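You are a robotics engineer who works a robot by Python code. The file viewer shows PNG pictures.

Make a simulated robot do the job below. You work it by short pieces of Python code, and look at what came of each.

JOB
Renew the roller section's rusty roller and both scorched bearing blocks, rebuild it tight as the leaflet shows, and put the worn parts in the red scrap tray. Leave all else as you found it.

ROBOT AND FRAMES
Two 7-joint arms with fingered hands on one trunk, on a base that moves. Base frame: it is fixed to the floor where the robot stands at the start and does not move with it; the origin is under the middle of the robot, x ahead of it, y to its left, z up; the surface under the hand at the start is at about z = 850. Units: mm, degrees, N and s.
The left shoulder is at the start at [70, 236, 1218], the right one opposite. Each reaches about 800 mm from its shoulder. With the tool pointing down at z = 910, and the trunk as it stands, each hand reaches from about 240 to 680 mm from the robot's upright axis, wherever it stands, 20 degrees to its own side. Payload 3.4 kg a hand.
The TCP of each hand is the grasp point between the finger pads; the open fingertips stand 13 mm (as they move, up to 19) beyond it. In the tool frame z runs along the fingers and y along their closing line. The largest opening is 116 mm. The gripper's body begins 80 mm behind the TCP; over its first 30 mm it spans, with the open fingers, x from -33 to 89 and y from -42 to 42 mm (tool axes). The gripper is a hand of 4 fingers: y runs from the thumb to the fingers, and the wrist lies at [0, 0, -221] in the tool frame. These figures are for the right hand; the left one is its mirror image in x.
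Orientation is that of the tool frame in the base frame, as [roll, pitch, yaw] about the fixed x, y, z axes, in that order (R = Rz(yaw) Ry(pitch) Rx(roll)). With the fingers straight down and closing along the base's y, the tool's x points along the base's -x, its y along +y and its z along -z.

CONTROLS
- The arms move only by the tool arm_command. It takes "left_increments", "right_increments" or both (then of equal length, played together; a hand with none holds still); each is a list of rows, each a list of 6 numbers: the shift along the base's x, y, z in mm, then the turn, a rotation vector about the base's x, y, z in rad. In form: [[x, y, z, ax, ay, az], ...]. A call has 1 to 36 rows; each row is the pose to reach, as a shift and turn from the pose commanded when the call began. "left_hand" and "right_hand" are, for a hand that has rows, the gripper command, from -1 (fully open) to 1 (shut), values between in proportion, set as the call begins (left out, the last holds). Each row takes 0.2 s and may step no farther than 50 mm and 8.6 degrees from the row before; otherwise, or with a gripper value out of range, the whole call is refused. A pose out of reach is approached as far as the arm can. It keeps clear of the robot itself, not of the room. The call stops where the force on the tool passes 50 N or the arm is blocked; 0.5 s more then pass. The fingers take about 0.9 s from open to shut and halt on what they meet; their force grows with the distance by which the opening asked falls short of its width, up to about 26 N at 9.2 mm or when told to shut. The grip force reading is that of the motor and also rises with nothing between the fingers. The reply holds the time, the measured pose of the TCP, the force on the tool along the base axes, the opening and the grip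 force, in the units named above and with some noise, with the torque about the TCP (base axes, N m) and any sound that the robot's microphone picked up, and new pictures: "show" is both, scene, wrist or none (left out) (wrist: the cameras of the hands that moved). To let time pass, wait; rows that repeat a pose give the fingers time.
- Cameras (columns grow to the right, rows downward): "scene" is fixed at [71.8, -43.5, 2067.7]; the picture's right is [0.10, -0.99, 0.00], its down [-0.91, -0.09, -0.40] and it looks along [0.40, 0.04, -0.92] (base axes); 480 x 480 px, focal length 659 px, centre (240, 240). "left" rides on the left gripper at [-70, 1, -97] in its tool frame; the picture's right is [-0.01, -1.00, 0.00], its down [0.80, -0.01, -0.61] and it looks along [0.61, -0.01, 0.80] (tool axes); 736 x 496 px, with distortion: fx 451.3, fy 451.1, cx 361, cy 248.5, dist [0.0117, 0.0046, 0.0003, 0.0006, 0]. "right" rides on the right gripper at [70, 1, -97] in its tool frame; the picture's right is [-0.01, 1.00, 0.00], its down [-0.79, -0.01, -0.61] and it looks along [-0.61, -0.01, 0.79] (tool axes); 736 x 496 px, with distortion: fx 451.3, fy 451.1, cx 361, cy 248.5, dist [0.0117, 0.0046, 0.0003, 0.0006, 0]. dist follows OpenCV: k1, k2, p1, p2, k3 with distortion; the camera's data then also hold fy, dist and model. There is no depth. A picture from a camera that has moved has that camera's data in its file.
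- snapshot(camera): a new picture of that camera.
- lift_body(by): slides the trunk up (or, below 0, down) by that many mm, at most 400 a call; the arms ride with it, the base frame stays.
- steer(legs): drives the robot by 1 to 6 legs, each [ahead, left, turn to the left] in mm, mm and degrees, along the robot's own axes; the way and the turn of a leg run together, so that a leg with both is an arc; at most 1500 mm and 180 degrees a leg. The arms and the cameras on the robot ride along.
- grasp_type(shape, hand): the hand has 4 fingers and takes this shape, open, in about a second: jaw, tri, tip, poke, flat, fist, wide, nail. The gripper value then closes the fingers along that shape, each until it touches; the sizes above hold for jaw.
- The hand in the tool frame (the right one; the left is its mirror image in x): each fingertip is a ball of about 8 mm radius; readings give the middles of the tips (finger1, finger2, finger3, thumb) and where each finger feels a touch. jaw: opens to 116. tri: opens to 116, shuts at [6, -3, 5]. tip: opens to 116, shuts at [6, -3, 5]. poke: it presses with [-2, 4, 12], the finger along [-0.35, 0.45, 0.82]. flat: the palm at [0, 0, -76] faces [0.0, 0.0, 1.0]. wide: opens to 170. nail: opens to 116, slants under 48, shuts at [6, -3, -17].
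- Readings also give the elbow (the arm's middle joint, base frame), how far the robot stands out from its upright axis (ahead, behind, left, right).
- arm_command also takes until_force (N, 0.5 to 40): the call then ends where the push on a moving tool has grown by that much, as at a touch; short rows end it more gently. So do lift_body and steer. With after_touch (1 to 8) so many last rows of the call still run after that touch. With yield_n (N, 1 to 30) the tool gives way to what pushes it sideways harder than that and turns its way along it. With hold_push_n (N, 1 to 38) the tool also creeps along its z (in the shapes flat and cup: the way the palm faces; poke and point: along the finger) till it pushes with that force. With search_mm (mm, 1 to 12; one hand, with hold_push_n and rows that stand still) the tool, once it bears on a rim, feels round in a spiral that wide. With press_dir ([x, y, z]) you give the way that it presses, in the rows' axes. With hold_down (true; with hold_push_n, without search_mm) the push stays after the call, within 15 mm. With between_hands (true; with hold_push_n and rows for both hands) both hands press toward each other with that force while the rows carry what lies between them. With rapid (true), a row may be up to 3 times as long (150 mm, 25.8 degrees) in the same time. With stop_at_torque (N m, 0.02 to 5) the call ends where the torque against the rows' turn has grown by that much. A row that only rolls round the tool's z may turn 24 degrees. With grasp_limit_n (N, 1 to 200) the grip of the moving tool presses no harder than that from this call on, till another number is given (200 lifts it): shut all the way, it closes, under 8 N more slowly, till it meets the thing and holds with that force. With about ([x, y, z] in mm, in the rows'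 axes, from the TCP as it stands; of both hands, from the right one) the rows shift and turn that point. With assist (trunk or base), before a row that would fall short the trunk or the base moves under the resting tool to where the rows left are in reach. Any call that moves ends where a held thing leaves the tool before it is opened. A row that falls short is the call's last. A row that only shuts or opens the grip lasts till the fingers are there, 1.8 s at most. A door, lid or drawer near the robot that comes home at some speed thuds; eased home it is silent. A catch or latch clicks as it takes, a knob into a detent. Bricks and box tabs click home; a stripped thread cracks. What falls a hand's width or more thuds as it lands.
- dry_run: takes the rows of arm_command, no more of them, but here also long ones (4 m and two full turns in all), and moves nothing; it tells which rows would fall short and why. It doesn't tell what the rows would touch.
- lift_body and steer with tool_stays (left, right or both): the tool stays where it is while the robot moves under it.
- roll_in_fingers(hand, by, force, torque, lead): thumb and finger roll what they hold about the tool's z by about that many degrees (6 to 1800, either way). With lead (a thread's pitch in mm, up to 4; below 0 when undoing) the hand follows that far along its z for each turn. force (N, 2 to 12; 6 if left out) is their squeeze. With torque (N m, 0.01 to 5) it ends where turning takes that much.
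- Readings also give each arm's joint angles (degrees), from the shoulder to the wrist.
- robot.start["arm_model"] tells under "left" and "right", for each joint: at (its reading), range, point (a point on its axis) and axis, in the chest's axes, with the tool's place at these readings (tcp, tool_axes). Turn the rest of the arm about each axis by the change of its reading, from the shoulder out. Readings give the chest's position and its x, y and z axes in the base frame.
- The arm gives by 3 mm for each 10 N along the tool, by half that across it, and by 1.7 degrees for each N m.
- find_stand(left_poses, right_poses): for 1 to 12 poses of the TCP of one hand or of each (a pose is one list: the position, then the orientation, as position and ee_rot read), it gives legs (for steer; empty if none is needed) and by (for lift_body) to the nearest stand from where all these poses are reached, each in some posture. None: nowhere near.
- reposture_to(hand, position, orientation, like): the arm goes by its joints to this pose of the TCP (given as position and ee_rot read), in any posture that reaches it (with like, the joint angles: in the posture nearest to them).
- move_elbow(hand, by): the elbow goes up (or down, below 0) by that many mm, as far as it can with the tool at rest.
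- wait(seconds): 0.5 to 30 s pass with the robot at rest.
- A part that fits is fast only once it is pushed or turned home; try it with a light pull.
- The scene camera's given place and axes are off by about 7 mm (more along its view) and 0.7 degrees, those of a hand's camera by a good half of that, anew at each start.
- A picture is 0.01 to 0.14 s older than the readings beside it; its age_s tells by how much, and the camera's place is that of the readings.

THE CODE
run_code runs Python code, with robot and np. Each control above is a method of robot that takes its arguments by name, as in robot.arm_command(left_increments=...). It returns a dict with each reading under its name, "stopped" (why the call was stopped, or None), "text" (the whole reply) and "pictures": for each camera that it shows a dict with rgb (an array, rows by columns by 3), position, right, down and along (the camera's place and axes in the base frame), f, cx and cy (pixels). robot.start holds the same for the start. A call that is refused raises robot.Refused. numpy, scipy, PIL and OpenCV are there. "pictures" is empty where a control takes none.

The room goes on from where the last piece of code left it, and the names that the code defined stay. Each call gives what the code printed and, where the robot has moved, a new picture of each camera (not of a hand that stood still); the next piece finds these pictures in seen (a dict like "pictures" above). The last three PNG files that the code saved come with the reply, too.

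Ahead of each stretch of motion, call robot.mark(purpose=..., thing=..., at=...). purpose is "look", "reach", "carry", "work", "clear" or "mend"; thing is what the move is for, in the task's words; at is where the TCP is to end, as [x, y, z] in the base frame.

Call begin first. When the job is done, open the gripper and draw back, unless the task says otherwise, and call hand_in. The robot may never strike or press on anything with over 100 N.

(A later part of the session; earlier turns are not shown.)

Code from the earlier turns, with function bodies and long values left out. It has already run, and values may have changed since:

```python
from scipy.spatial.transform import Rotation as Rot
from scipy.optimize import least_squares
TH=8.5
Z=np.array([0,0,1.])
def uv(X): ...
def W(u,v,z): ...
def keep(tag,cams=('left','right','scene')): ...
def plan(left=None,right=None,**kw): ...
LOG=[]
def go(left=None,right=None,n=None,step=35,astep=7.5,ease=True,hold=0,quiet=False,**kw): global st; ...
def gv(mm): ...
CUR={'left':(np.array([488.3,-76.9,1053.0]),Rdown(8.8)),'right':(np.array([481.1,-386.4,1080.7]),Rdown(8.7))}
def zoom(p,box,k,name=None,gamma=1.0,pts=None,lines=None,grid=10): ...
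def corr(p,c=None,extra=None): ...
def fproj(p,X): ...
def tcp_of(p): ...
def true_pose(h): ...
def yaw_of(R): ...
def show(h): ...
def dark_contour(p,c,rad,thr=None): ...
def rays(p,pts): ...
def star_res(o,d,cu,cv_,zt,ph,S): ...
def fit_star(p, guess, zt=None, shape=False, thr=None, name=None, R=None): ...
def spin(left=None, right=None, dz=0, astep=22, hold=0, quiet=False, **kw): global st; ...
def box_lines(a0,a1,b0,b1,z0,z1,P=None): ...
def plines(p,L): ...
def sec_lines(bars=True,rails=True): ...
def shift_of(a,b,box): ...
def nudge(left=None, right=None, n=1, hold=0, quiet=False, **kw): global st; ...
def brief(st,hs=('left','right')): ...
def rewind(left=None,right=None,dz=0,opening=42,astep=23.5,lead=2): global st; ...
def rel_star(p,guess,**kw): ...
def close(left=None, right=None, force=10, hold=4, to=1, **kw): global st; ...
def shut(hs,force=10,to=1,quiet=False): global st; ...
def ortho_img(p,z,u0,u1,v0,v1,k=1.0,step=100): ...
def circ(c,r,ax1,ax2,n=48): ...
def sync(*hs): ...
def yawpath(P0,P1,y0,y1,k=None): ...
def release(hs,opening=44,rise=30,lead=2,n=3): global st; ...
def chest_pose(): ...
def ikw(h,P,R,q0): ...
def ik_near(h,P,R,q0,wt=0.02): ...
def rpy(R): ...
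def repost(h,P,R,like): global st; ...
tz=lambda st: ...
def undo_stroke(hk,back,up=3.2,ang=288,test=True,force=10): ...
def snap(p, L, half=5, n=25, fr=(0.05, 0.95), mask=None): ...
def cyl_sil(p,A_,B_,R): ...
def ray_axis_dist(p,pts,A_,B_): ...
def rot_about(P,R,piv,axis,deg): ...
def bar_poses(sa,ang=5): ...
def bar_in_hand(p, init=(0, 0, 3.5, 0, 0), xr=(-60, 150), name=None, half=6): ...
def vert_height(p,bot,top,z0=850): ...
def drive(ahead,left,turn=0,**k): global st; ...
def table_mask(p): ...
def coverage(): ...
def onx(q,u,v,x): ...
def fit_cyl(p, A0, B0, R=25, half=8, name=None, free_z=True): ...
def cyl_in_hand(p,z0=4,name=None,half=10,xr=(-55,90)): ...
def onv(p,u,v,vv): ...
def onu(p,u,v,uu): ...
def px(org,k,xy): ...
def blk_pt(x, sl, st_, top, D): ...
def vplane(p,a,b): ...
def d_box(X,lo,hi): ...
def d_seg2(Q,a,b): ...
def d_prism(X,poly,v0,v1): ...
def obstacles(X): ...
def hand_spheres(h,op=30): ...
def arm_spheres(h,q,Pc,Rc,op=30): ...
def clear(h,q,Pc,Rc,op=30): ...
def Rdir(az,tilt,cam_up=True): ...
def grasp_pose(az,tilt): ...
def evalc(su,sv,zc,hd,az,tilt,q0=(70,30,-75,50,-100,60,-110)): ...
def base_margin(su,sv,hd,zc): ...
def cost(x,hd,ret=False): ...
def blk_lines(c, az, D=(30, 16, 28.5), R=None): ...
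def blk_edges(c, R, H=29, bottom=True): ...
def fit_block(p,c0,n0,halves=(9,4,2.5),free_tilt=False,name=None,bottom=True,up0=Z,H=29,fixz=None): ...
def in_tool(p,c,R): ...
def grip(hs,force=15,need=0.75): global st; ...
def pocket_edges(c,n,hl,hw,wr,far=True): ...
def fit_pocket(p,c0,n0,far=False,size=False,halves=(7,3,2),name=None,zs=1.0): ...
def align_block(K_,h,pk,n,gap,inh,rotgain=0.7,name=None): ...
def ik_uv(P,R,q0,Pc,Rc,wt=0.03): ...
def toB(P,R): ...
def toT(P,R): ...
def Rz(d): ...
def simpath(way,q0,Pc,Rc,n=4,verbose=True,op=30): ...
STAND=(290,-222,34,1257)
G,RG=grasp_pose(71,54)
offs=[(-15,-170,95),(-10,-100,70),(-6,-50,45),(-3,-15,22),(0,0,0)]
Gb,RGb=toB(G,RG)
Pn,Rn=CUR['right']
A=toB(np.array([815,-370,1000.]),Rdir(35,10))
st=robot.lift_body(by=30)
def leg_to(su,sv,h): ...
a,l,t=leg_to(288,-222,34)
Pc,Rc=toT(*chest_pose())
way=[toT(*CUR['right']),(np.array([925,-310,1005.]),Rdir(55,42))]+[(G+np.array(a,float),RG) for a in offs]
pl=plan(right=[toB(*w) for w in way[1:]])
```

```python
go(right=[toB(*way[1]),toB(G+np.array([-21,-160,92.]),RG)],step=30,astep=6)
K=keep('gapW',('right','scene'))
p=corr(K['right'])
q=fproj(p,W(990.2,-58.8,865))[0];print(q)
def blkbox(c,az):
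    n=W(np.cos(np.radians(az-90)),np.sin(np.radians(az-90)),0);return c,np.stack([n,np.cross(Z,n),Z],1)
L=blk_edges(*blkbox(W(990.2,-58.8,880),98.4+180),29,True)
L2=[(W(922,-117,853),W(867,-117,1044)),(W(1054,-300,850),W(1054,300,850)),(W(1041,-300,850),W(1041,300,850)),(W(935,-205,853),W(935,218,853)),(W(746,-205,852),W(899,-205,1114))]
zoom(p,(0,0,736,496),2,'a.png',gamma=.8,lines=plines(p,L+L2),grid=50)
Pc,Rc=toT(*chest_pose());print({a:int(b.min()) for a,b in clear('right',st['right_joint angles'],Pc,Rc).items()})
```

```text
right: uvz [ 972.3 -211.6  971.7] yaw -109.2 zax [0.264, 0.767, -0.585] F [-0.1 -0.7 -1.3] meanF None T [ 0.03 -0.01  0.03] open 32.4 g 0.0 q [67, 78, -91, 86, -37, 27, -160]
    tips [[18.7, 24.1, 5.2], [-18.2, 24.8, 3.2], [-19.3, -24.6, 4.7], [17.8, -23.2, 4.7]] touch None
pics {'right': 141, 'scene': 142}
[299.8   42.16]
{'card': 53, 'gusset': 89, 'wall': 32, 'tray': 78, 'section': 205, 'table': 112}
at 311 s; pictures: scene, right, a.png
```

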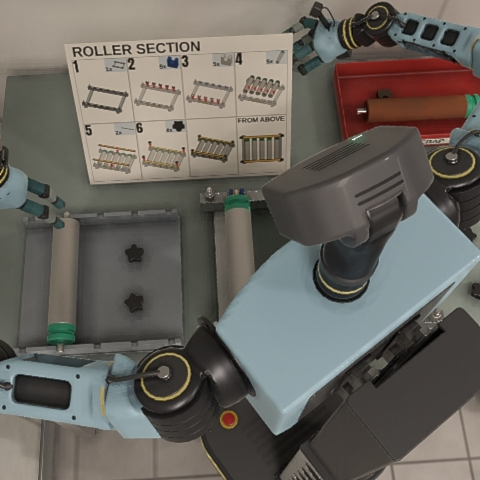

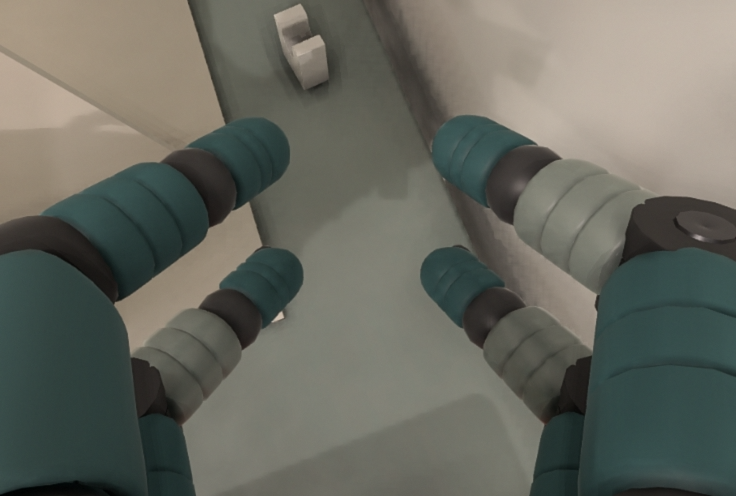

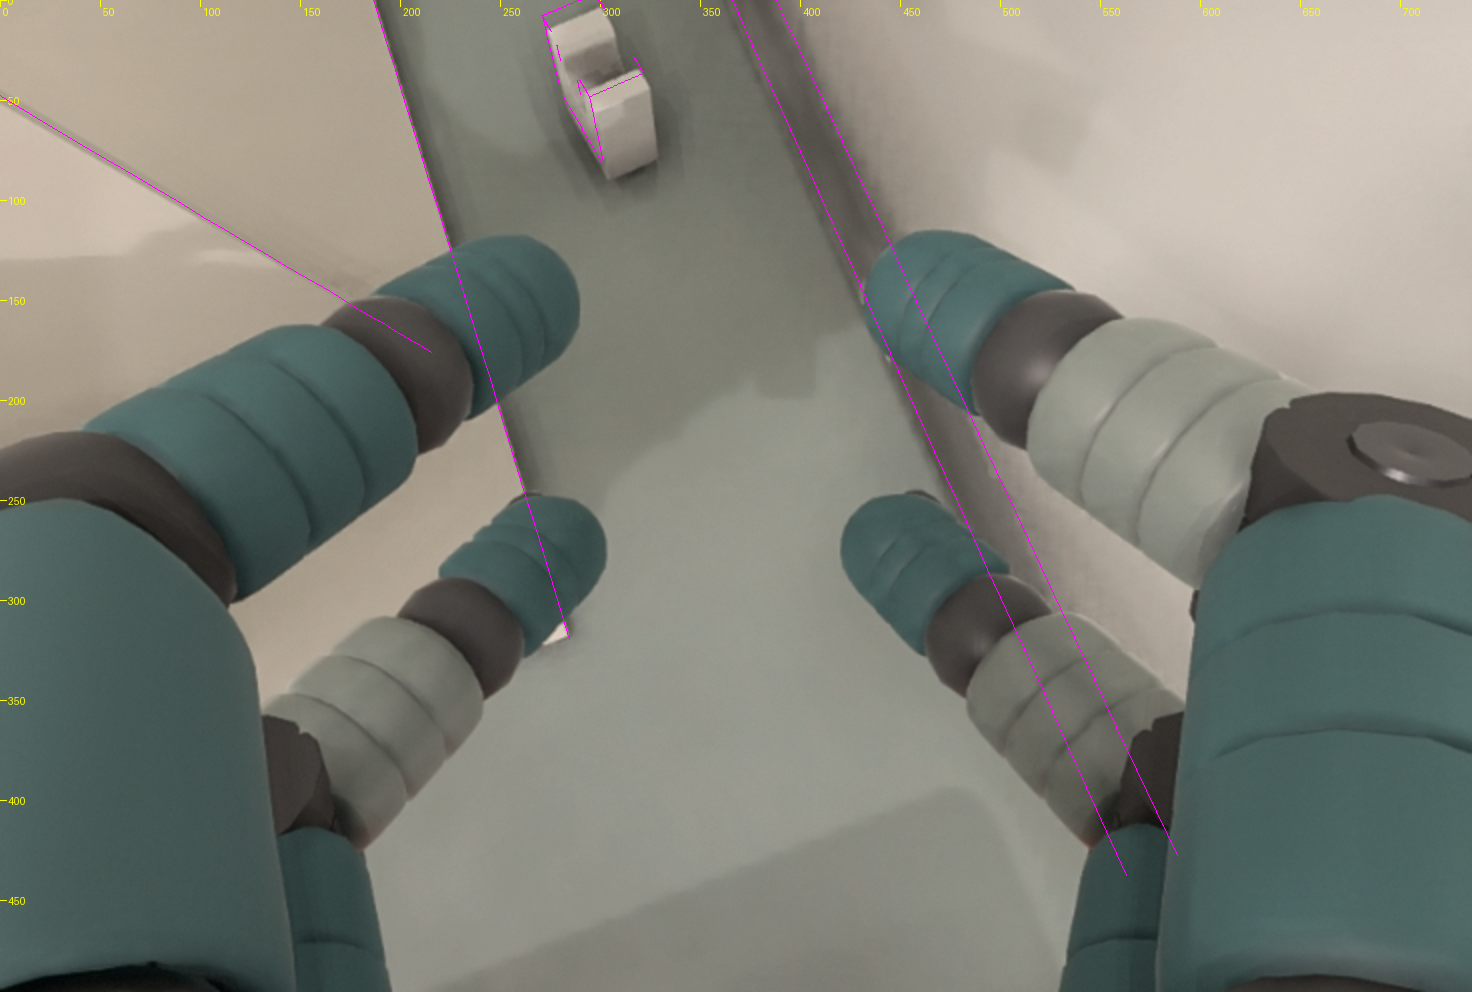

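```python
def boxL(c,R,H=30):
    P=lambda a,b,z:c+R@np.array([a,b,z])
    L=[]
    for z in (0,-H):
        L+=[(P(-8,-15,z),P(8,-15,z)),(P(-8,15,z),P(8,15,z))]
    for a in (-8,8):
        L+=[(P(a,-15,-H),P(a,15,-H)),(P(a,-15,0),P(a,-6.5,0)),(P(a,15,0),P(a,6.5,0))]
        for b in (-15,15): L+=[(P(a,b,0),P(a,b,-H))]
    for b in (-6.5,6.5): L+=[(P(-8,b,0),P(8,b,0))]
    return L
zoom(p,(255,0,350,100),10,'a.png',gamma=.8,lines=plines(p,boxL(*blkbox(W(990.2,-63,880),98.4))),grid=5)
zoom(p,(255,0,350,100),10,'b.png',gamma=.8,grid=5)
```

```text
at 311 s; pictures: a.png, b.png
```

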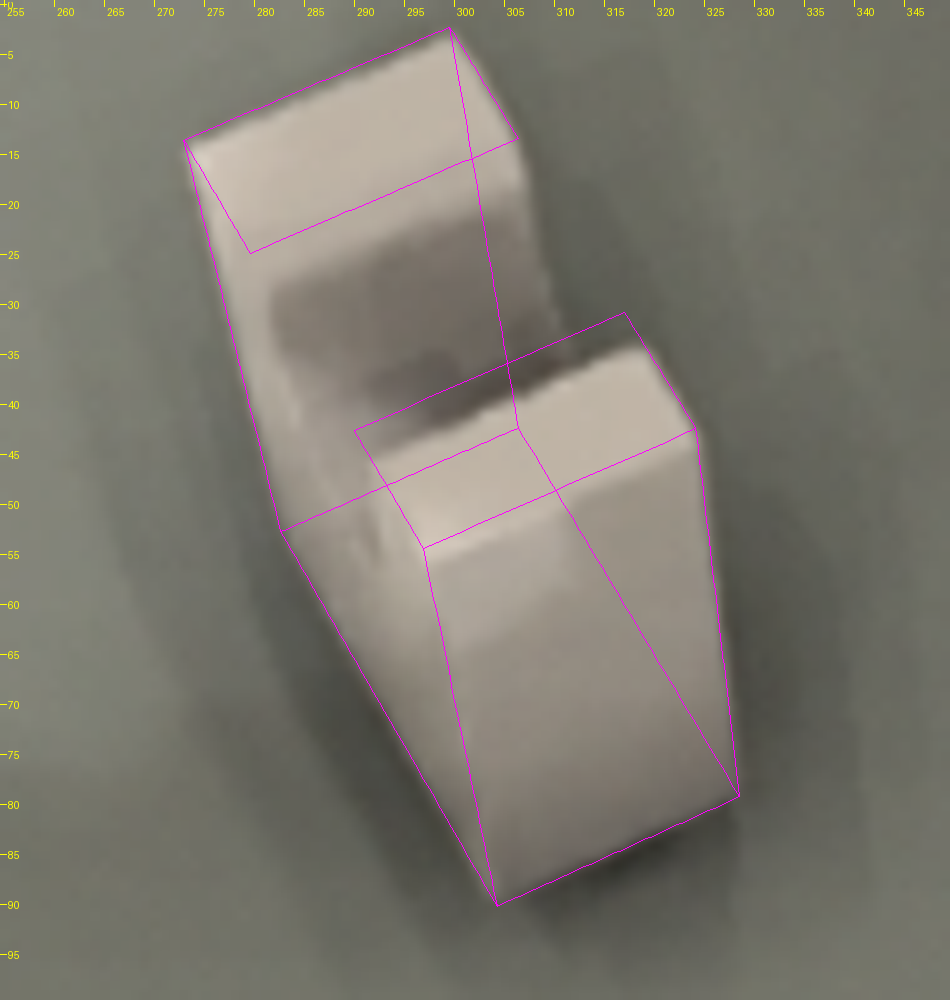

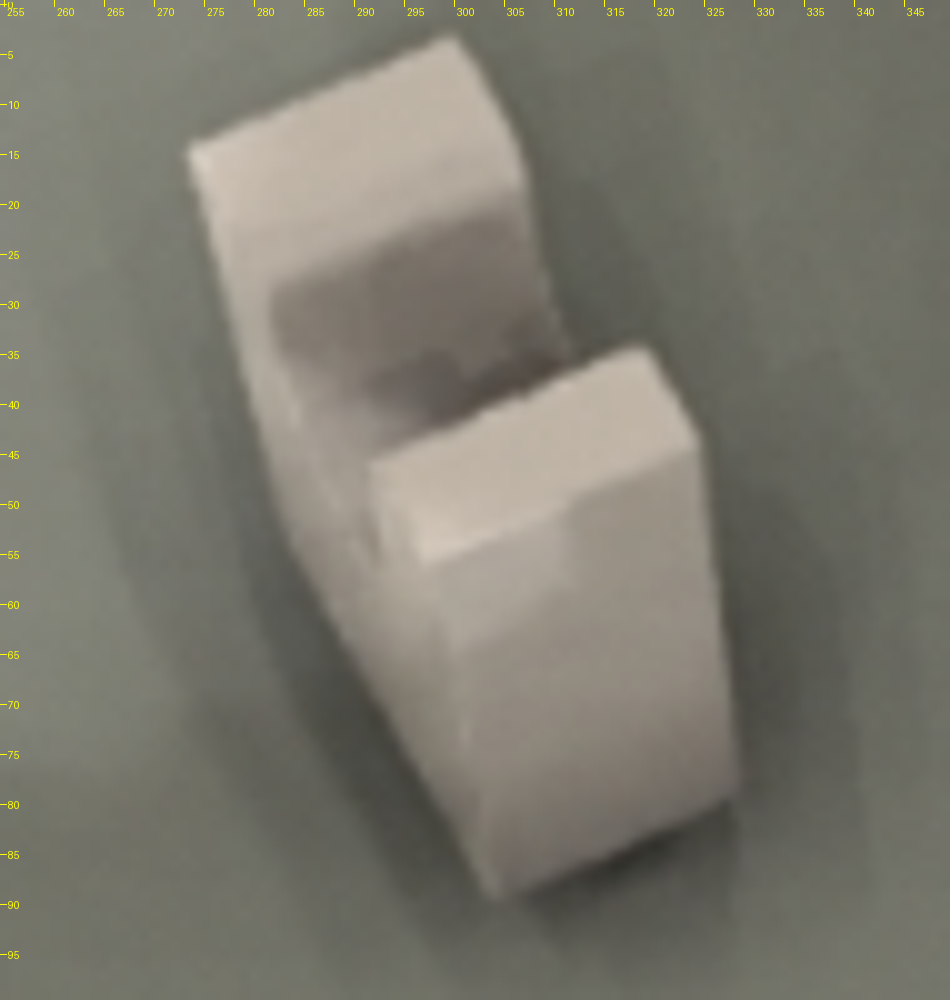

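```python
PIN=np.array([990.2,-63.2,861.]);G,RG=grasp_pose(73,54)
Pc,Rc=toT(*chest_pose())
way=[toT(*CUR['right'])]+[(G+np.array(a,float),RG) for a in [(-12,-100,68),(-7,-50,45),(-3,-15,22),(0,0,0)]]
o=simpath(way,st['right_joint angles'],Pc,Rc,n=2)
go(right=[toB(*way[1])],step=22,right_hand=gv(30))
go(right=[toB(*way[2]),toB(G+np.array([-4.5,-24,29.]),RG)],step=10,until_force=6)
K=keep('nearW',('right','scene'));p=corr(K['right'])
zoom(p,(0,0,736,496),2,'a.png',gamma=.8,lines=plines(p,boxL(*blkbox(W(990.2,-63.2,880),98.4))+L2),grid=50)
Pc,Rc=toT(*chest_pose());print(Pc,{a:int(b.min()) for a,b in clear('right',st['right_joint angles'],Pc,Rc).items()})
```

```text
[ 976. -184.  959.] err 0.0 [67, 72, -92, 82, -38, 26, -160] {'card': 52, 'gusset': 69, 'wall': 25, 'tray': 87, 'section': 202, 'table': 100}
[ 980. -156.  947.] err 0.0 [67, 66, -92, 77, -38, 26, -160] {'card': 57, 'gusset': 48, 'wall': 20, 'tray': 96, 'section': 198, 'table': 88}
[ 983. -131.  936.] err 0.0 [67, 61, -92, 74, -38, 25, -160] {'card': 52, 'gusset': 33, 'wall': 18, 'tray': 99, 'section': 188, 'table': 76}
[ 985. -106.  924.] err 0.0 [66, 56, -92, 69, -38, 24, -159] {'card': 39, 'gusset': 17, 'wall': 15, 'tray': 102, 'section': 179, 'table': 65}
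[987. -89. 913.] err 0.0 [65, 52, -92, 65, -38, 24, -160] {'card': 32, 'gusset': 13, 'wall': 13, 'tray': 98, 'section': 170, 'table': 53}
[989. -71. 901.] err 0.0 [64, 47, -91, 60, -37, 24, -162] {'card': 29, 'gusset': 11, 'wall': 11, 'tray': 96, 'section': 161, 'table': 42}
[991. -64. 890.] err 0.0 [62, 44, -89, 56, -36, 24, -164] {'card': 32, 'gusset': 10, 'wall': 10, 'tray': 91, 'section': 152, 'table': 31}
[992. -56. 879.] err 0.0 [61, 41, -88, 51, -36, 25, -166] {'card': 30, 'gusset': 8, 'wall': 8, 'tray': 87, 'section': 143, 'table': 20}
right: uvz [ 982.1 -156.1  946.8] yaw -106.8 zax [0.234, 0.774, -0.588] F [ 0.2  0.1 -0.7] meanF None T [ 0.03 -0.02 -0.03] open 29.2 g 0.1 q [68, 66, -94, 78, -36, 26, -162]
    tips [[19.2, 22.6, 4.6], [-18.9, 23.3, 5.7], [-18.6, -22.9, 4.9], [17.7, -23.0, 5.8]] touch None
right: uvz [987.4 -77.9 906.8] yaw -106.7 zax [0.232, 0.775, -0.588] F [ 0.2  0.1 -0.7] meanF None T [-0.02 -0.03  0.  ] open 29.2 g 0.0 q [65, 50, -92, 64, -36, 23, -162]
    tips [[19.2, 22.6, 4.6], [-18.9, 23.3, 5.7], [-18.6, -22.9, 4.9], [17.7, -23.0, 5.8]] touch None
pics {'right': 143, 'scene': 144}
[ 291.94 -220.21 1258.92] {'card': 27, 'gusset': 9, 'wall': 16, 'tray': 97, 'section': 169, 'table': 49}
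at 317 s; pictures: scene, right, a.png
```

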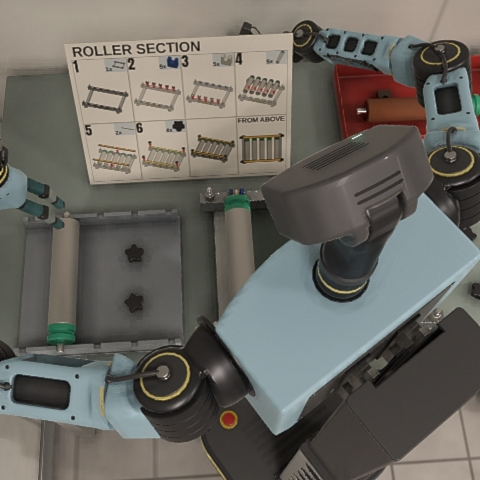

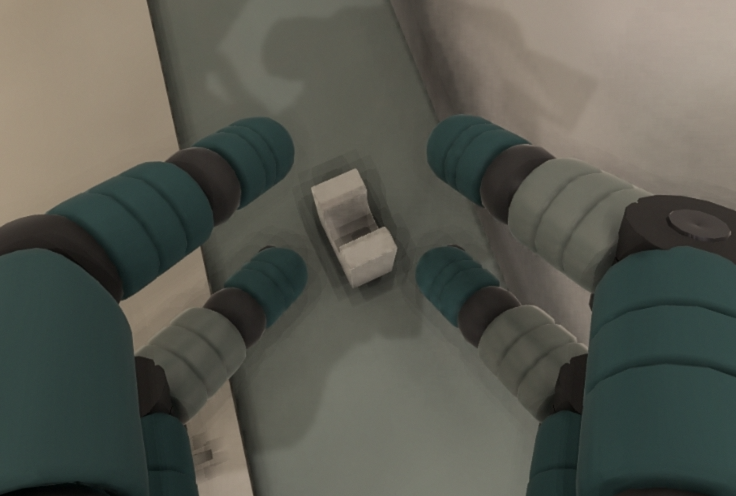

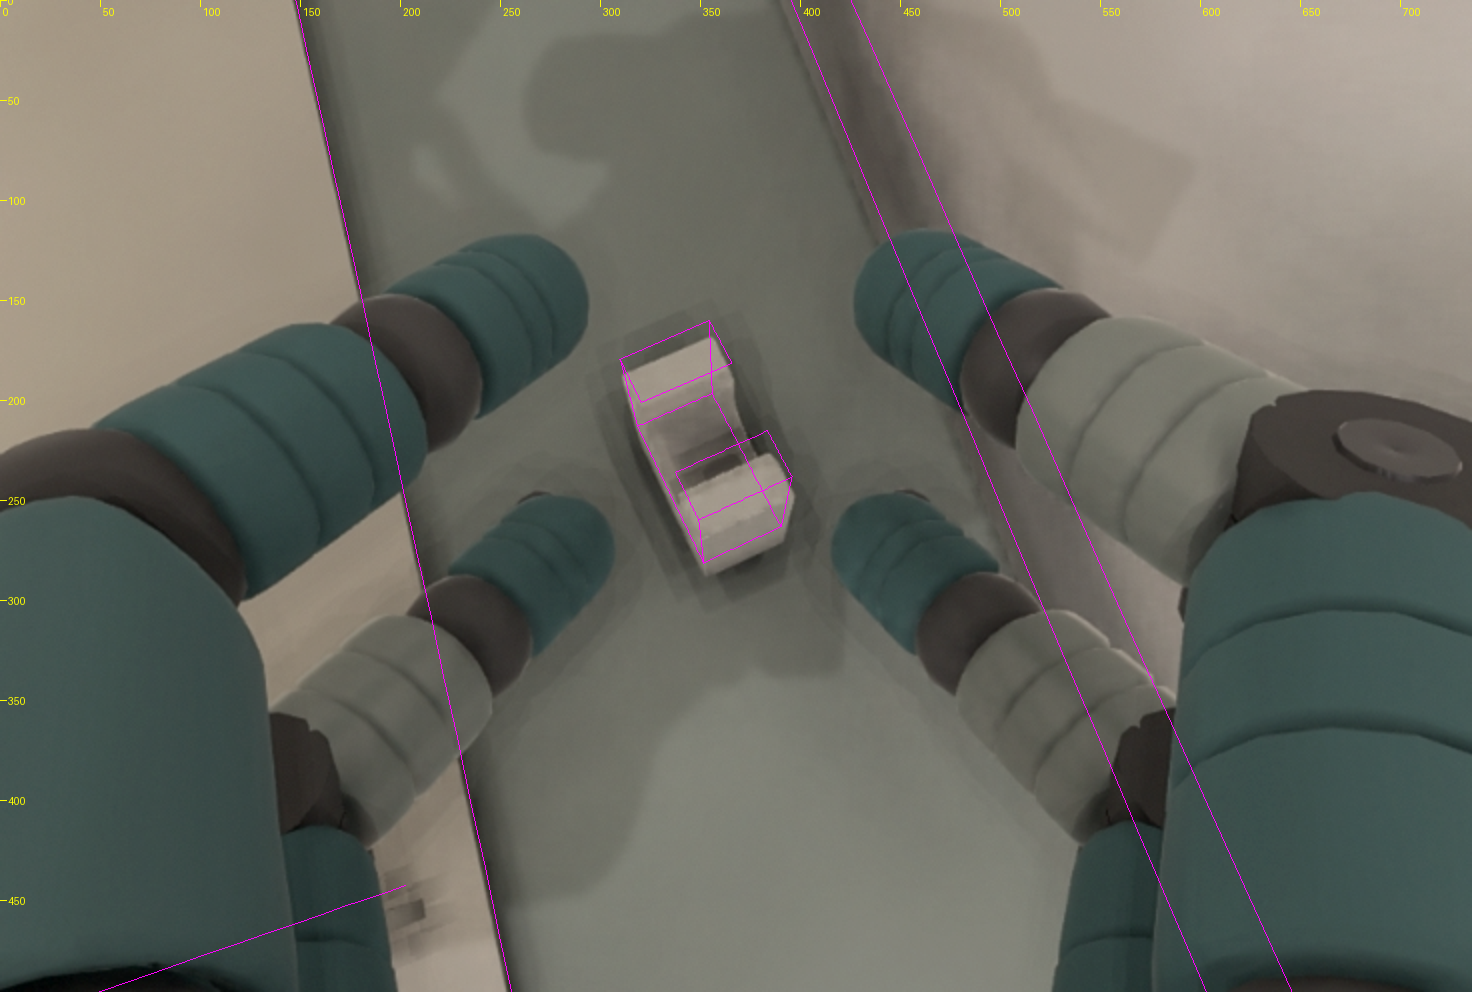

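```python
def fit_box(p,c0,az,idx=None,fixz=True,halves=(9,4,2.5),R0=None,free_tilt=False):
    c0,R0_=blkbox(c0,az);R0=R0_ if R0 is None else R0;x=np.zeros(6)
    mk=lambda x:(c0+x[:3],Rot.from_rotvec(np.radians(x[3:])).as_matrix()@R0)
    def vis(c,R):
        # silhouette and crease edges of the box that face the camera
        o=R.T@(p['position']-c);P=lambda a,b,z:c+R@np.array([a,b,z]);L=[]
        fa=lambda a:o[0]*np.sign(a)>8;fb=lambda b:o[1]*np.sign(b)>15;top=o[2]>0
        for b in (-15,15):
            if top or fb(b): L.append((P(-8,b,0),P(8,b,0)))
            if fb(b): L.append((P(-8,b,-30),P(8,b,-30)))
        for a in (-8,8):
            if fa(a): L.append((P(a,-15,-30),P(a,15,-30)))
            if top or fa(a): L+=[(P(a,-15,0),P(a,-9,0)),(P(a,15,0),P(a,9,0))]
            for b in (-15,15):
                if fa(a)!=fb(b): L.append((P(a,b,0),P(a,b,-30)))
        return L
    for hf in halves:
        L0=vis(*mk(x));c_,R_=mk(x);loc=[(R_.T@(a-c_),R_.T@(b-c_)) for a,b in L0]
        P_=[snap(p,L,half=hf,n=8,fr=(.1,.9)) for L in L0]
        def f(x):
            out=[];c,R=mk(x)
            for (a,b),pts in zip(loc,P_):
                if len(pts)==0: continue
                n=np.cross(c+R@a-p['position'],c+R@b-p['position']);n/=np.linalg.norm(n);out+=list(rays(p,pts)@n*451)
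            return np.r_[out,x[3:5]*(0.05 if free_tilt else 20),x[2]*(1 if fixz else 0)]
        o=least_squares(f,x,loss='cauchy',f_scale=.6 if hf<5 else 2);x=o.x
    c,R=mk(x);print('box',uv(c).round(1),'rot',x[3:].round(1),'res %.2f'%np.median(np.abs(o.fun)),len(o.fun));return c,R
c,R=fit_box(p,W(990.2,-65.5,880),98.4)
zoom(p,(290,150,420,300),6,'a.png',gamma=.8,lines=plines(p,boxL(c,R)),grid=10)
print(uv(tcp_of(K['right'])[0]),uv(CUR['right'][0]))
```

```text
box [989.6 -66.  880.2] rot [ 0.   0.  -0.2] res 0.16 78
[987.9  -80.22 907.79] [987.9  -80.   908.02]
at 317 s; pictures: a.png
```

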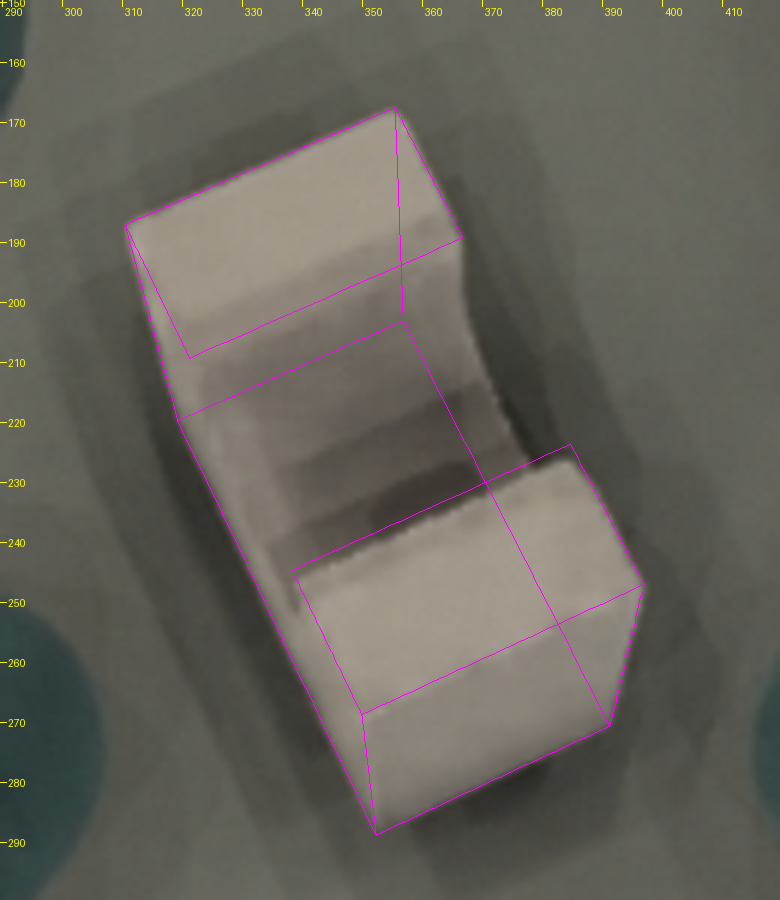

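```python
PIN=np.array([989.6,-66.3,860.8]);G,RG=grasp_pose(73,54)
CUR['right']=tcp_of(K['right'])
go(right=[toB(G+np.array([-0.5,-6,15.]),RG),toB(G,RG)],step=8,until_force=5)
if not st.get('stopped'):
    K=keep('atW',('right',));p=corr(K['right']);c,R=fit_box(p,W(989.6,-66,880),98.4)
    P_,R_=tcp_of(K['right']);print('pinch point - block',uv(P_+R_@np.array([-19,0,5])-c).round(1))
```

```text
right: uvz [990.9 -57.5 879.3] yaw -107.2 zax [0.239, 0.773, -0.588] F [-0.7 -0.1 -0.2] meanF None T [-0.   -0.01 -0.04] open 29.2 g 0.2 q [60, 42, -86, 54, -38, 24, -164]
    tips [[19.2, 22.6, 4.6], [-18.9, 23.3, 5.7], [-18.6, -22.9, 4.9], [17.7, -23.0, 5.8]] touch None
pics {'right': 145}
box [990.4 -65.1 881.2] rot [-0.  -0.  -0.4] res 0.11 69
pinch point - block [ -0.3   0.7 -20. ]
at 319 s; pictures: scene, right
```

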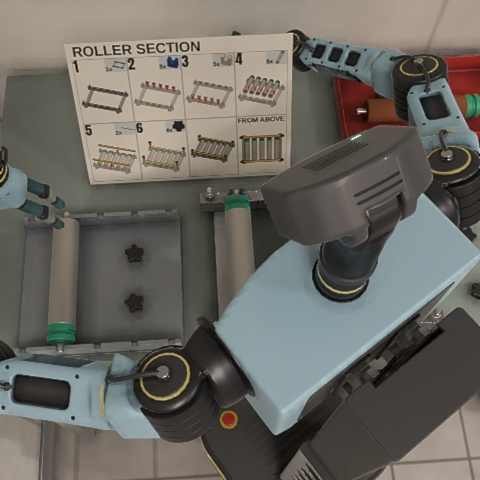

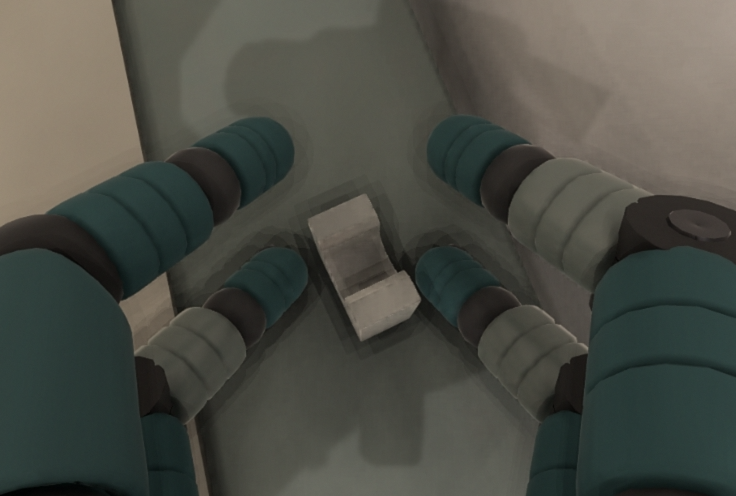

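```python
ok=grip(['right'],force=10);print(ok)
K=keep('gripW',('right',))
```

```text
right: uvz [991.  -57.8 879.1] yaw -107.2 zax [0.239, 0.773, -0.588] F [0.3 0.6 0. ] meanF [-0.   0.1  0.3] T [-0.03  0.01  0.02] open 2.4 g 10.1 q [60, 42, -86, 54, -38, 24, -164]
    tips [[18.8, 7.4, 3.7], [-19.1, 14.0, 4.0], [-18.5, -14.2, 4.7], [18.3, -4.3, 3.2]] touch [None, [-18.6, 8.7, 2.8], [-18.4, -9.6, 5.2], None]
True
pics {'right': 146}
at 321 s; pictures: scene, right
```

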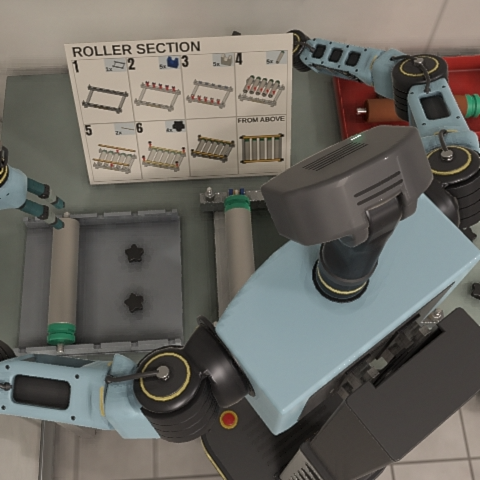

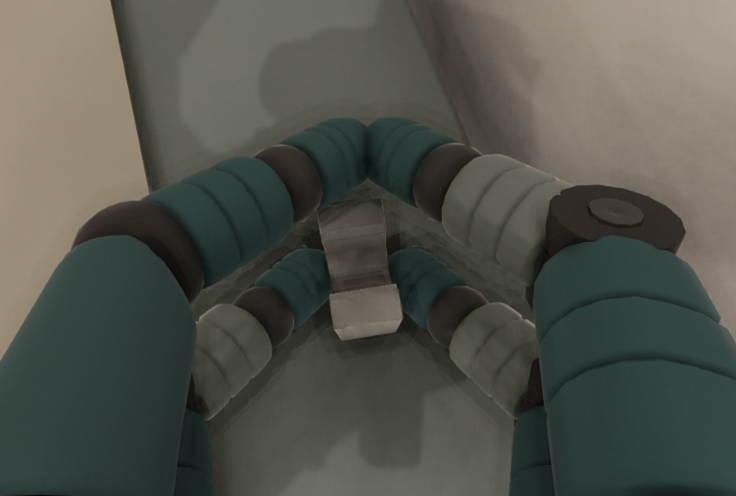

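```python
p=corr(K['right']);c,R=fit_box(p,W(990.2,-65,880),80,free_tilt=True,fixz=False)
zoom(p,(290,170,440,360),5,'a.png',gamma=.7,lines=plines(p,boxL(c,R)),grid=10)
cw,Rw=in_tool(K['right'],c,R);print(cw,Rw.round(3))
Pc,Rc=toT(*chest_pose());P0,R0=toT(*CUR['right'])
out=[(P0,R0)]+[(P0+np.array(a,float),R0) for a in [(-2,-8,20),(-7,-45,45),(-12,-100,68),(-22,-160,92)]]
for az,tp in [(73,(735,-520)),(45,(735,-530)),(20,(740,-540))]:
    print(az)
    Rs=Rdir(az,54)
    way=out+[(np.array([900,-340,1005.]),Rdir((az+73)/2,50)),(np.array([tp[0]+15,tp[1]+20,975.]),Rs),(np.array([*tp,879.]),Rs)]
    o=simpath(way,st['right_joint angles'],Pc,Rc,n=2,verbose=False,op=10)
    for q,e,c_ in o[7:]: print('  ','%.1f'%e,q.round().astype(int).tolist(),{a:int(b.min()) for a,b in c_.items()})
```

```text
box [989.3 -65.8 881.8] rot [ 0.1 -0.8  1.5] res 0.18 67
[-3.01 -0.62 -8.28] [[ 0.1   0.58  0.81]
 [ 0.99 -0.15 -0.01]
 [ 0.12  0.8  -0.59]]
73
   0.0 [63, 78, -86, 84, -36, 30, -164] {'card': 58, 'gusset': 102, 'wall': 36, 'tray': 75, 'section': 206, 'table': 111}
   0.0 [63, 91, -87, 95, -35, 33, -165] {'card': 73, 'gusset': 140, 'wall': 70, 'tray': 63, 'section': 191, 'table': 130}
   0.0 [63, 104, -89, 102, -33, 37, -169] {'card': 114, 'gusset': 194, 'wall': 105, 'tray': 74, 'section': 164, 'table': 148}
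   0.1 [100, 127, -118, 108, -48, 52, -172] {'card': 187, 'gusset': 274, 'wall': 180, 'tray': 59, 'section': 89, 'table': 132}
   18.7 [115, 147, -116, 105, -62, 77, -172] {'card': 270, 'gusset': 357, 'wall': 245, 'tray': 54, 'section': 66, 'table': 119}
   34.4 [118, 147, -122, 102, -67, 76, -172] {'card': 271, 'gusset': 359, 'wall': 247, 'tray': 25, 'section': 52, 'table': 75}
   50.2 [120, 147, -127, 99, -71, 72, -172] {'card': 273, 'gusset': 361, 'wall': 252, 'tray': 8, 'section': 44, 'table': 32}
45
   0.0 [63, 78, -86, 84, -36, 30, -164] {'card': 58, 'gusset': 102, 'wall': 36, 'tray': 75, 'section': 206, 'table': 111}
   0.0 [62, 94, -87, 101, -41, 24, -155] {'card': 68, 'gusset': 140, 'wall': 74, 'tray': 62, 'section': 186, 'table': 130}
   0.0 [59, 109, -87, 113, -42, 21, -151] {'card': 113, 'gusset': 193, 'wall': 113, 'tray': 74, 'section': 158, 'table': 148}
   0.0 [77, 131, -111, 122, -36, 22, -169] {'card': 190, 'gusset': 278, 'wall': 193, 'tray': 59, 'section': 83, 'table': 132}
   25.7 [81, 147, -117, 121, -39, 33, -172] {'card': 274, 'gusset': 361, 'wall': 255, 'tray': 48, 'section': 54, 'table': 114}
   28.8 [89, 147, -126, 116, -46, 32, -172] {'card': 280, 'gusset': 368, 'wall': 264, 'tray': 28, 'section': 44, 'table': 69}
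   35.0 [96, 147, -133, 110, -52, 32, -172] {'card': 287, 'gusset': 375, 'wall': 271, 'tray': 16, 'section': 43, 'table': 25}
20
   0.0 [63, 78, -86, 84, -36, 30, -164] {'card': 58, 'gusset': 102, 'wall': 36, 'tray': 75, 'section': 206, 'table': 111}
   0.1 [58, 95, -85, 105, -53, 17, -140] {'card': 64, 'gusset': 141, 'wall': 78, 'tray': 62, 'section': 182, 'table': 130}
   0.2 [54, 111, -84, 121, -90, 10, -94] {'card': 104, 'gusset': 192, 'wall': 121, 'tray': 74, 'section': 154, 'table': 148}
   0.1 [42, 128, -95, 133, -72, -15, -111] {'card': 192, 'gusset': 278, 'wall': 196, 'tray': 59, 'section': 83, 'table': 132}
   0.0 [39, 137, -116, 135, -87, -34, -100] {'card': 286, 'gusset': 370, 'wall': 270, 'tray': 59, 'section': 43, 'table': 116}
   0.0 [43, 127, -125, 127, -86, -40, -104] {'card': 290, 'gusset': 376, 'wall': 278, 'tray': 37, 'section': 39, 'table': 68}
   0.0 [47, 115, -134, 118, -84, -48, -104] {'card': 295, 'gusset': 382, 'wall': 285, 'tray': 28, 'section': 45, 'table': 20}
at 321 s; pictures: a.png
```

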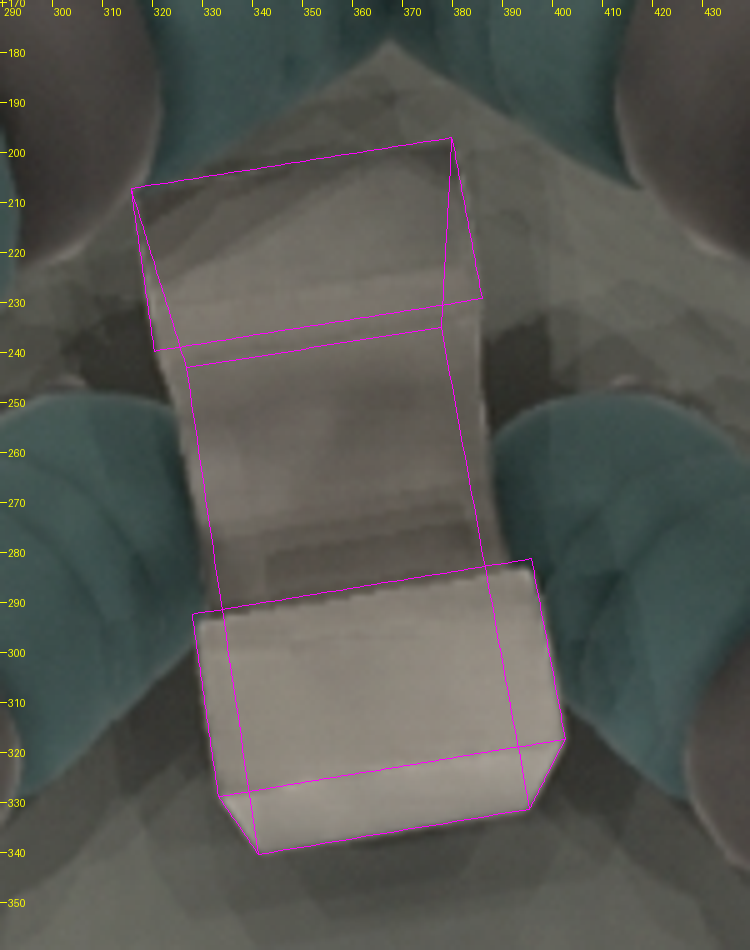

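```python
Pn_=np.array([152,-233,1230.]);Rn_=Rz(10)
res=[]
for az in (30,45,60,75,90):
  for tp in [(700,-520),(740,-520),(740,-420),(745,-330),(760,-280),(680,-600),(740,-600),(640,-640)]:
    q,e=ik_uv(np.array([*tp,879.]),Rdir(az,54),[62,60,-88,85,-40,28,-155],Pn_,Rn_);c_=clear('right',q,Pn_,Rn_,32)
    res.append((az,tp,round(e,1),q.round().astype(int).tolist(),{a:int(b.min()) for a,b in c_.items() if a in('tray','section','card')}))
for r_ in res:
    if r_[2]<1 and min(r_[4].values())>8: print(r_)
```

```text
(30, (700, -520), np.float64(0.2), [50, 88, -91, 106, -53, -4, -140], {'card': 282, 'tray': 62, 'section': 21})
(30, (740, -520), np.float64(0.0), [58, 82, -95, 98, -38, 0, -153], {'card': 277, 'tray': 22, 'section': 25})
(30, (740, -600), np.float64(0.3), [2, 82, -34, 87, -26, 16, -172], {'card': 357, 'tray': 21, 'section': 102})
(30, (640, -640), np.float64(0.1), [114, 115, -145, 99, -39, 23, -172], {'card': 412, 'tray': 122, 'section': 142})
(45, (700, -520), np.float64(0.3), [-7, 81, -25, 96, -36, 20, -172], {'card': 284, 'tray': 59, 'section': 30})
(45, (740, -520), np.float64(0.1), [29, 77, -59, 86, -33, 23, -172], {'card': 279, 'tray': 19, 'section': 34})
(45, (740, -600), np.float64(0.1), [2, 69, -19, 73, -47, 42, -172], {'card': 358, 'tray': 19, 'section': 113})
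(60, (700, -520), np.float64(0.2), [-3, 66, -14, 83, -55, 48, -172], {'card': 288, 'tray': 53, 'section': 32})
(60, (740, -520), np.float64(0.2), [15, 62, -25, 72, -58, 53, -172], {'card': 282, 'tray': 14, 'section': 45})
at 321 s; pictures: none, as the robot has not moved
```

```python
for tilt in (54,44):
 for az in (50,60,70):
  for tp in [(770,-255),(790,-255),(810,-250),(850,-245)]:
    q,e=ik_uv(np.array([*tp,879.]),Rdir(az,tilt),st['right_joint angles'],Pc,Rc);c_=clear('right',q,Pc,Rc,30)
    print(tilt,az,tp,round(e,1),q.round().astype(int).tolist(),{a:int(b.min()) for a,b in c_.items() if a in('tray','section','card')})
```

```text
54 50 (770, -255) 0.0 [42, 90, -103, 128, -47, -33, -154] {'card': 14, 'tray': 4, 'section': -22}
54 50 (790, -255) 0.0 [44, 90, -102, 125, -45, -29, -153] {'card': 16, 'tray': -8, 'section': -8}
54 50 (810, -250) 0.0 [44, 88, -100, 122, -43, -27, -154] {'card': 14, 'tray': -15, 'section': 6}
54 50 (850, -245) 0.0 [46, 86, -96, 115, -39, -21, -155] {'card': 15, 'tray': -11, 'section': 26}
54 60 (770, -255) 0.1 [45, 92, -104, 124, -63, -20, -142] {'card': 17, 'tray': -4, 'section': -9}
54 60 (790, -255) 0.1 [46, 91, -102, 121, -65, -18, -139] {'card': 16, 'tray': -9, 'section': 5}
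54 60 (810, -250) 0.1 [46, 90, -99, 118, -65, -15, -137] {'card': 17, 'tray': -15, 'section': 18}
54 60 (850, -245) 0.2 [45, 87, -93, 110, -73, -9, -127] {'card': 22, 'tray': -12, 'section': 45}
54 70 (770, -255) 0.2 [42, 93, -98, 119, -103, -13, -107] {'card': 21, 'tray': -2, 'section': 5}
54 70 (790, -255) 0.3 [41, 92, -95, 116, -115, -11, -94] {'card': 18, 'tray': -15, 'section': 22}
54 70 (810, -250) 17.5 [101, 94, -147, 116, -36, 2, -172] {'card': 17, 'tray': -1, 'section': 46}
54 70 (850, -245) 0.2 [-24, 77, -15, 104, -42, 13, -172] {'card': 30, 'tray': -10, 'section': 68}
44 50 (770, -255) 0.5 [-39, 95, -16, 131, -19, -30, -172] {'card': 13, 'tray': 3, 'section': -4}
44 50 (790, -255) 0.4 [-45, 96, -8, 128, -16, -27, -172] {'card': 15, 'tray': -7, 'section': 11}
44 50 (810, -250) 11.4 [95, 86, -147, 123, -18, -25, -172] {'card': 10, 'tray': -12, 'section': 19}
44 50 (850, -245) 9.5 [99, 82, -147, 116, -13, -20, -172] {'card': 14, 'tray': -7, 'section': 49}
44 60 (770, -255) 0.4 [-26, 97, -29, 127, -24, -18, -172] {'card': 15, 'tray': -3, 'section': 3}
44 60 (790, -255) 0.4 [-33, 98, -19, 124, -23, -15, -172] {'card': 16, 'tray': -5, 'section': 21}
44 60 (810, -250) 0.3 [-46, 99, -5, 121, -20, -13, -172] {'card': 15, 'tray': -4, 'section': 40}
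44 60 (850, -245) 0.5 [32, 87, -74, 113, -136, 11, -61] {'card': 17, 'tray': -3, 'section': 74}
44 70 (770, -255) 0.4 [-18, 97, -35, 123, -31, -6, -172] {'card': 18, 'tray': -1, 'section': 14}
44 70 (790, -255) 0.7 [63, 93, -110, 120, -116, 6, -90] {'card': 17, 'tray': -4, 'section': 33}
44 70 (810, -250) 0.5 [51, 90, -95, 116, -98, 7, -107] {'card': 18, 'tray': -4, 'section': 52}
44 70 (850, -245) 0.2 [56, 86, -97, 108, -72, 11, -131] {'card': 24, 'tray': -2, 'section': 91}
at 321 s; pictures: none, as the robot has not moved
```

```python
for zc in (1227,1190):
 Pn_=np.array([152,-233,zc*1.]);Rn_=Rz(10)
 for tilt in (54,44,36):
  for az in (20,35,50):
   for tp in [(735,-520),(735,-580)]:
    q,e=ik_uv(np.array([*tp,879.]),Rdir(az,tilt),[70,70,-88,90,-70,28,-120],Pn_,Rn_,wt=.08);c_=clear('right',q,Pn_,Rn_,30)
    print(zc,tilt,az,tp,round(e,1),q.round().astype(int).tolist(),{a:int(b.min()) for a,b in c_.items() if a in('tray','section')})
```

```text
1227 54 20 (735, -520) 0.8 [-15, 58, -4, 105, -133, 26, -80] {'tray': 29, 'section': 20}
1227 54 20 (735, -580) 1.4 [65, 87, -105, 98, -51, -5, -135] {'tray': 30, 'section': 78}
1227 54 35 (735, -520) 1.5 [36, 82, -70, 96, -41, 8, -155] {'tray': 26, 'section': 26}
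1227 54 35 (735, -580) 2.1 [8, 82, -40, 88, -28, 19, -172] {'tray': 25, 'section': 85}
1227 54 50 (735, -520) 1.2 [22, 76, -49, 84, -38, 31, -172] {'tray': 24, 'section': 37}
1227 54 50 (735, -580) 1.0 [4, 68, -19, 73, -50, 46, -172] {'tray': 24, 'section': 97}
1227 44 20 (735, -520) 1.2 [51, 81, -82, 104, -134, 22, -51] {'tray': 27, 'section': 22}
1227 44 20 (735, -580) 1.1 [60, 86, -93, 98, -108, 14, -77] {'tray': 28, 'section': 77}
1227 44 35 (735, -520) 0.2 [64, 81, -95, 97, -81, 17, -112] {'tray': 24, 'section': 24}
1227 44 35 (735, -580) 0.4 [59, 84, -91, 89, -53, 21, -142] {'tray': 25, 'section': 82}
1227 44 50 (735, -520) 0.3 [57, 78, -85, 86, -50, 30, -154] {'tray': 23, 'section': 33}
1227 44 50 (735, -580) 0.4 [54, 80, -83, 77, -39, 38, -168] {'tray': 23, 'section': 92}
1227 36 20 (735, -520) 0.7 [62, 79, -89, 102, -118, 31, -63] {'tray': 27, 'section': 22}
1227 36 20 (735, -580) 0.5 [65, 84, -93, 96, -102, 27, -82] {'tray': 27, 'section': 76}
1227 36 35 (735, -520) 0.3 [67, 79, -94, 96, -89, 28, -102] {'tray': 24, 'section': 23}
1227 36 35 (735, -580) 0.0 [65, 82, -93, 89, -72, 30, -123] {'tray': 24, 'section': 80}
1227 36 50 (735, -520) 0.1 [65, 76, -90, 87, -66, 36, -137] {'tray': 20, 'section': 29}
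1227 36 50 (735, -580) 0.3 [62, 79, -88, 79, -55, 41, -152] {'tray': 20, 'section': 88}
1190 54 20 (735, -520) 2.3 [48, 87, -80, 110, -161, 15, -24] {'tray': 29, 'section': 20}
1190 54 20 (735, -580) 4.4 [68, 91, -102, 102, -117, 4, -69] {'tray': 29, 'section': 79}
1190 54 35 (735, -520) 0.8 [58, 87, -90, 101, -52, 9, -141] {'tray': 26, 'section': 26}
1190 54 35 (735, -580) 1.5 [60, 89, -92, 93, -22, 18, -172] {'tray': 26, 'section': 86}
1190 54 50 (735, -520) 1.0 [47, 83, -75, 89, -31, 29, -172] {'tray': 24, 'section': 37}
1190 54 50 (735, -580) 1.5 [7, 78, -27, 79, -40, 43, -172] {'tray': 24, 'section': 97}
1190 44 20 (735, -520) 0.9 [61, 85, -88, 109, -127, 26, -55] {'tray': 28, 'section': 22}
1190 44 20 (735, -580) 0.8 [65, 90, -93, 102, -104, 20, -80] {'tray': 28, 'section': 76}
1190 44 35 (735, -520) 0.2 [67, 85, -92, 101, -84, 22, -108] {'tray': 24, 'section': 24}
1190 44 35 (735, -580) 0.2 [65, 88, -92, 93, -60, 25, -134] {'tray': 25, 'section': 83}
1190 44 50 (735, -520) 0.2 [63, 82, -87, 91, -55, 33, -147] {'tray': 23, 'section': 33}
1190 44 50 (735, -580) 0.3 [62, 83, -86, 82, -43, 40, -162] {'tray': 23, 'section': 92}
1190 36 20 (735, -520) 0.6 [67, 82, -89, 106, -114, 36, -65] {'tray': 27, 'section': 22}
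1190 36 20 (735, -580) 0.4 [68, 87, -91, 100, -100, 32, -83] {'tray': 27, 'section': 76}
1190 36 35 (735, -520) 0.2 [70, 82, -91, 100, -90, 34, -101] {'tray': 24, 'section': 23}
1190 36 35 (735, -580) 0.0 [68, 86, -90, 93, -75, 35, -119] {'tray': 24, 'section': 80}
1190 36 50 (735, -520) 0.1 [69, 80, -89, 91, -69, 40, -133] {'tray': 20, 'section': 29}
1190 36 50 (735, -580) 0.2 [67, 82, -88, 83, -59, 45, -147] {'tray': 20, 'section': 88}
at 321 s; pictures: none, as the robot has not moved
```

```python
SETW=np.array([722,-540,879.])
robot.mark(purpose='carry',thing='spare white bearing block',at=[float(a) for a in W(*SETW)])
way=out+[(np.array([925,-315,1010.]),Rdir(55,42)),(np.array([860,-400,1020.]),Rdir(45,32))]
o=simpath(way,st['right_joint angles'],Pc,Rc,n=2,op=10)
go(right=[toB(*w) for w in out[1:3]],step=12,until_force=6)
K=keep('upW',('right',))
print(st['right_touch'])
```

```text
[991. -63. 889.] err 0.0 [61, 44, -87, 55, -39, 25, -163] {'card': 32, 'gusset': 14, 'wall': 15, 'tray': 90, 'section': 149, 'table': 29}
[990. -67. 899.] err 0.0 [62, 46, -88, 58, -40, 24, -161] {'card': 29, 'gusset': 16, 'wall': 16, 'tray': 96, 'section': 157, 'table': 39}
[987. -86. 911.] err 0.0 [64, 51, -89, 64, -40, 24, -159] {'card': 31, 'gusset': 17, 'wall': 18, 'tray': 98, 'section': 167, 'table': 52}
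[ 985. -104.  924.] err 0.0 [65, 56, -90, 69, -41, 24, -158] {'card': 37, 'gusset': 21, 'wall': 21, 'tray': 103, 'section': 176, 'table': 64}
[ 982. -132.  935.] err 0.0 [65, 61, -89, 74, -41, 25, -159] {'card': 52, 'gusset': 38, 'wall': 23, 'tray': 99, 'section': 186, 'table': 76}
[ 980. -159.  947.] err 0.0 [64, 66, -88, 77, -40, 27, -160] {'card': 58, 'gusset': 54, 'wall': 26, 'tray': 94, 'section': 196, 'table': 87}
[ 975. -189.  959.] err 0.0 [64, 72, -87, 81, -38, 28, -161] {'card': 53, 'gusset': 77, 'wall': 31, 'tray': 84, 'section': 201, 'table': 99}
[ 970. -219.  971.] err 0.0 [63, 78, -86, 84, -36, 30, -164] {'card': 58, 'gusset': 102, 'wall': 36, 'tray': 75, 'section': 206, 'table': 111}
[ 947. -267.  990.] err 0.1 [64, 90, -85, 100, -59, 27, -135] {'card': 60, 'gusset': 133, 'wall': 61, 'tray': 70, 'section': 200, 'table': 134}
[ 925. -315. 1010.] err 0.0 [62, 101, -81, 111, -78, 30, -110] {'card': 83, 'gusset': 170, 'wall': 87, 'tray': 80, 'section': 187, 'table': 156}
[ 892. -358. 1015.] err 0.0 [61, 110, -80, 119, -81, 33, -103] {'card': 118, 'gusset': 205, 'wall': 120, 'tray': 86, 'section': 162, 'table': 163}
[ 860. -400. 1020.] err 0.0 [60, 120, -80, 125, -82, 36, -99] {'card': 158, 'gusset': 244, 'wall': 153, 'tray': 92, 'section': 140, 'table': 170}
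right: uvz [ 984.2 -102.9  924.5] yaw -107.3 zax [0.241, 0.772, -0.588] F [0.1 0.9 0.8] meanF None T [ 0.01 -0.   -0.01] open 2.5 g 9.6 q [65, 56, -90, 71, -42, 23, -156]
    tips [[18.8, 7.4, 3.7], [-19.1, 14.0, 4.0], [-18.5, -14.2, 4.7], [18.3, -4.3, 3.2]] touch [None, [-18.5, 8.2, 3.0], [-17.9, -9.0, 5.2], None]
pics {'right': 147}
[None, [-18.5, 8.2, 3.0], [-17.9, -9.0, 5.2], None]
at 324 s; pictures: scene, right
```

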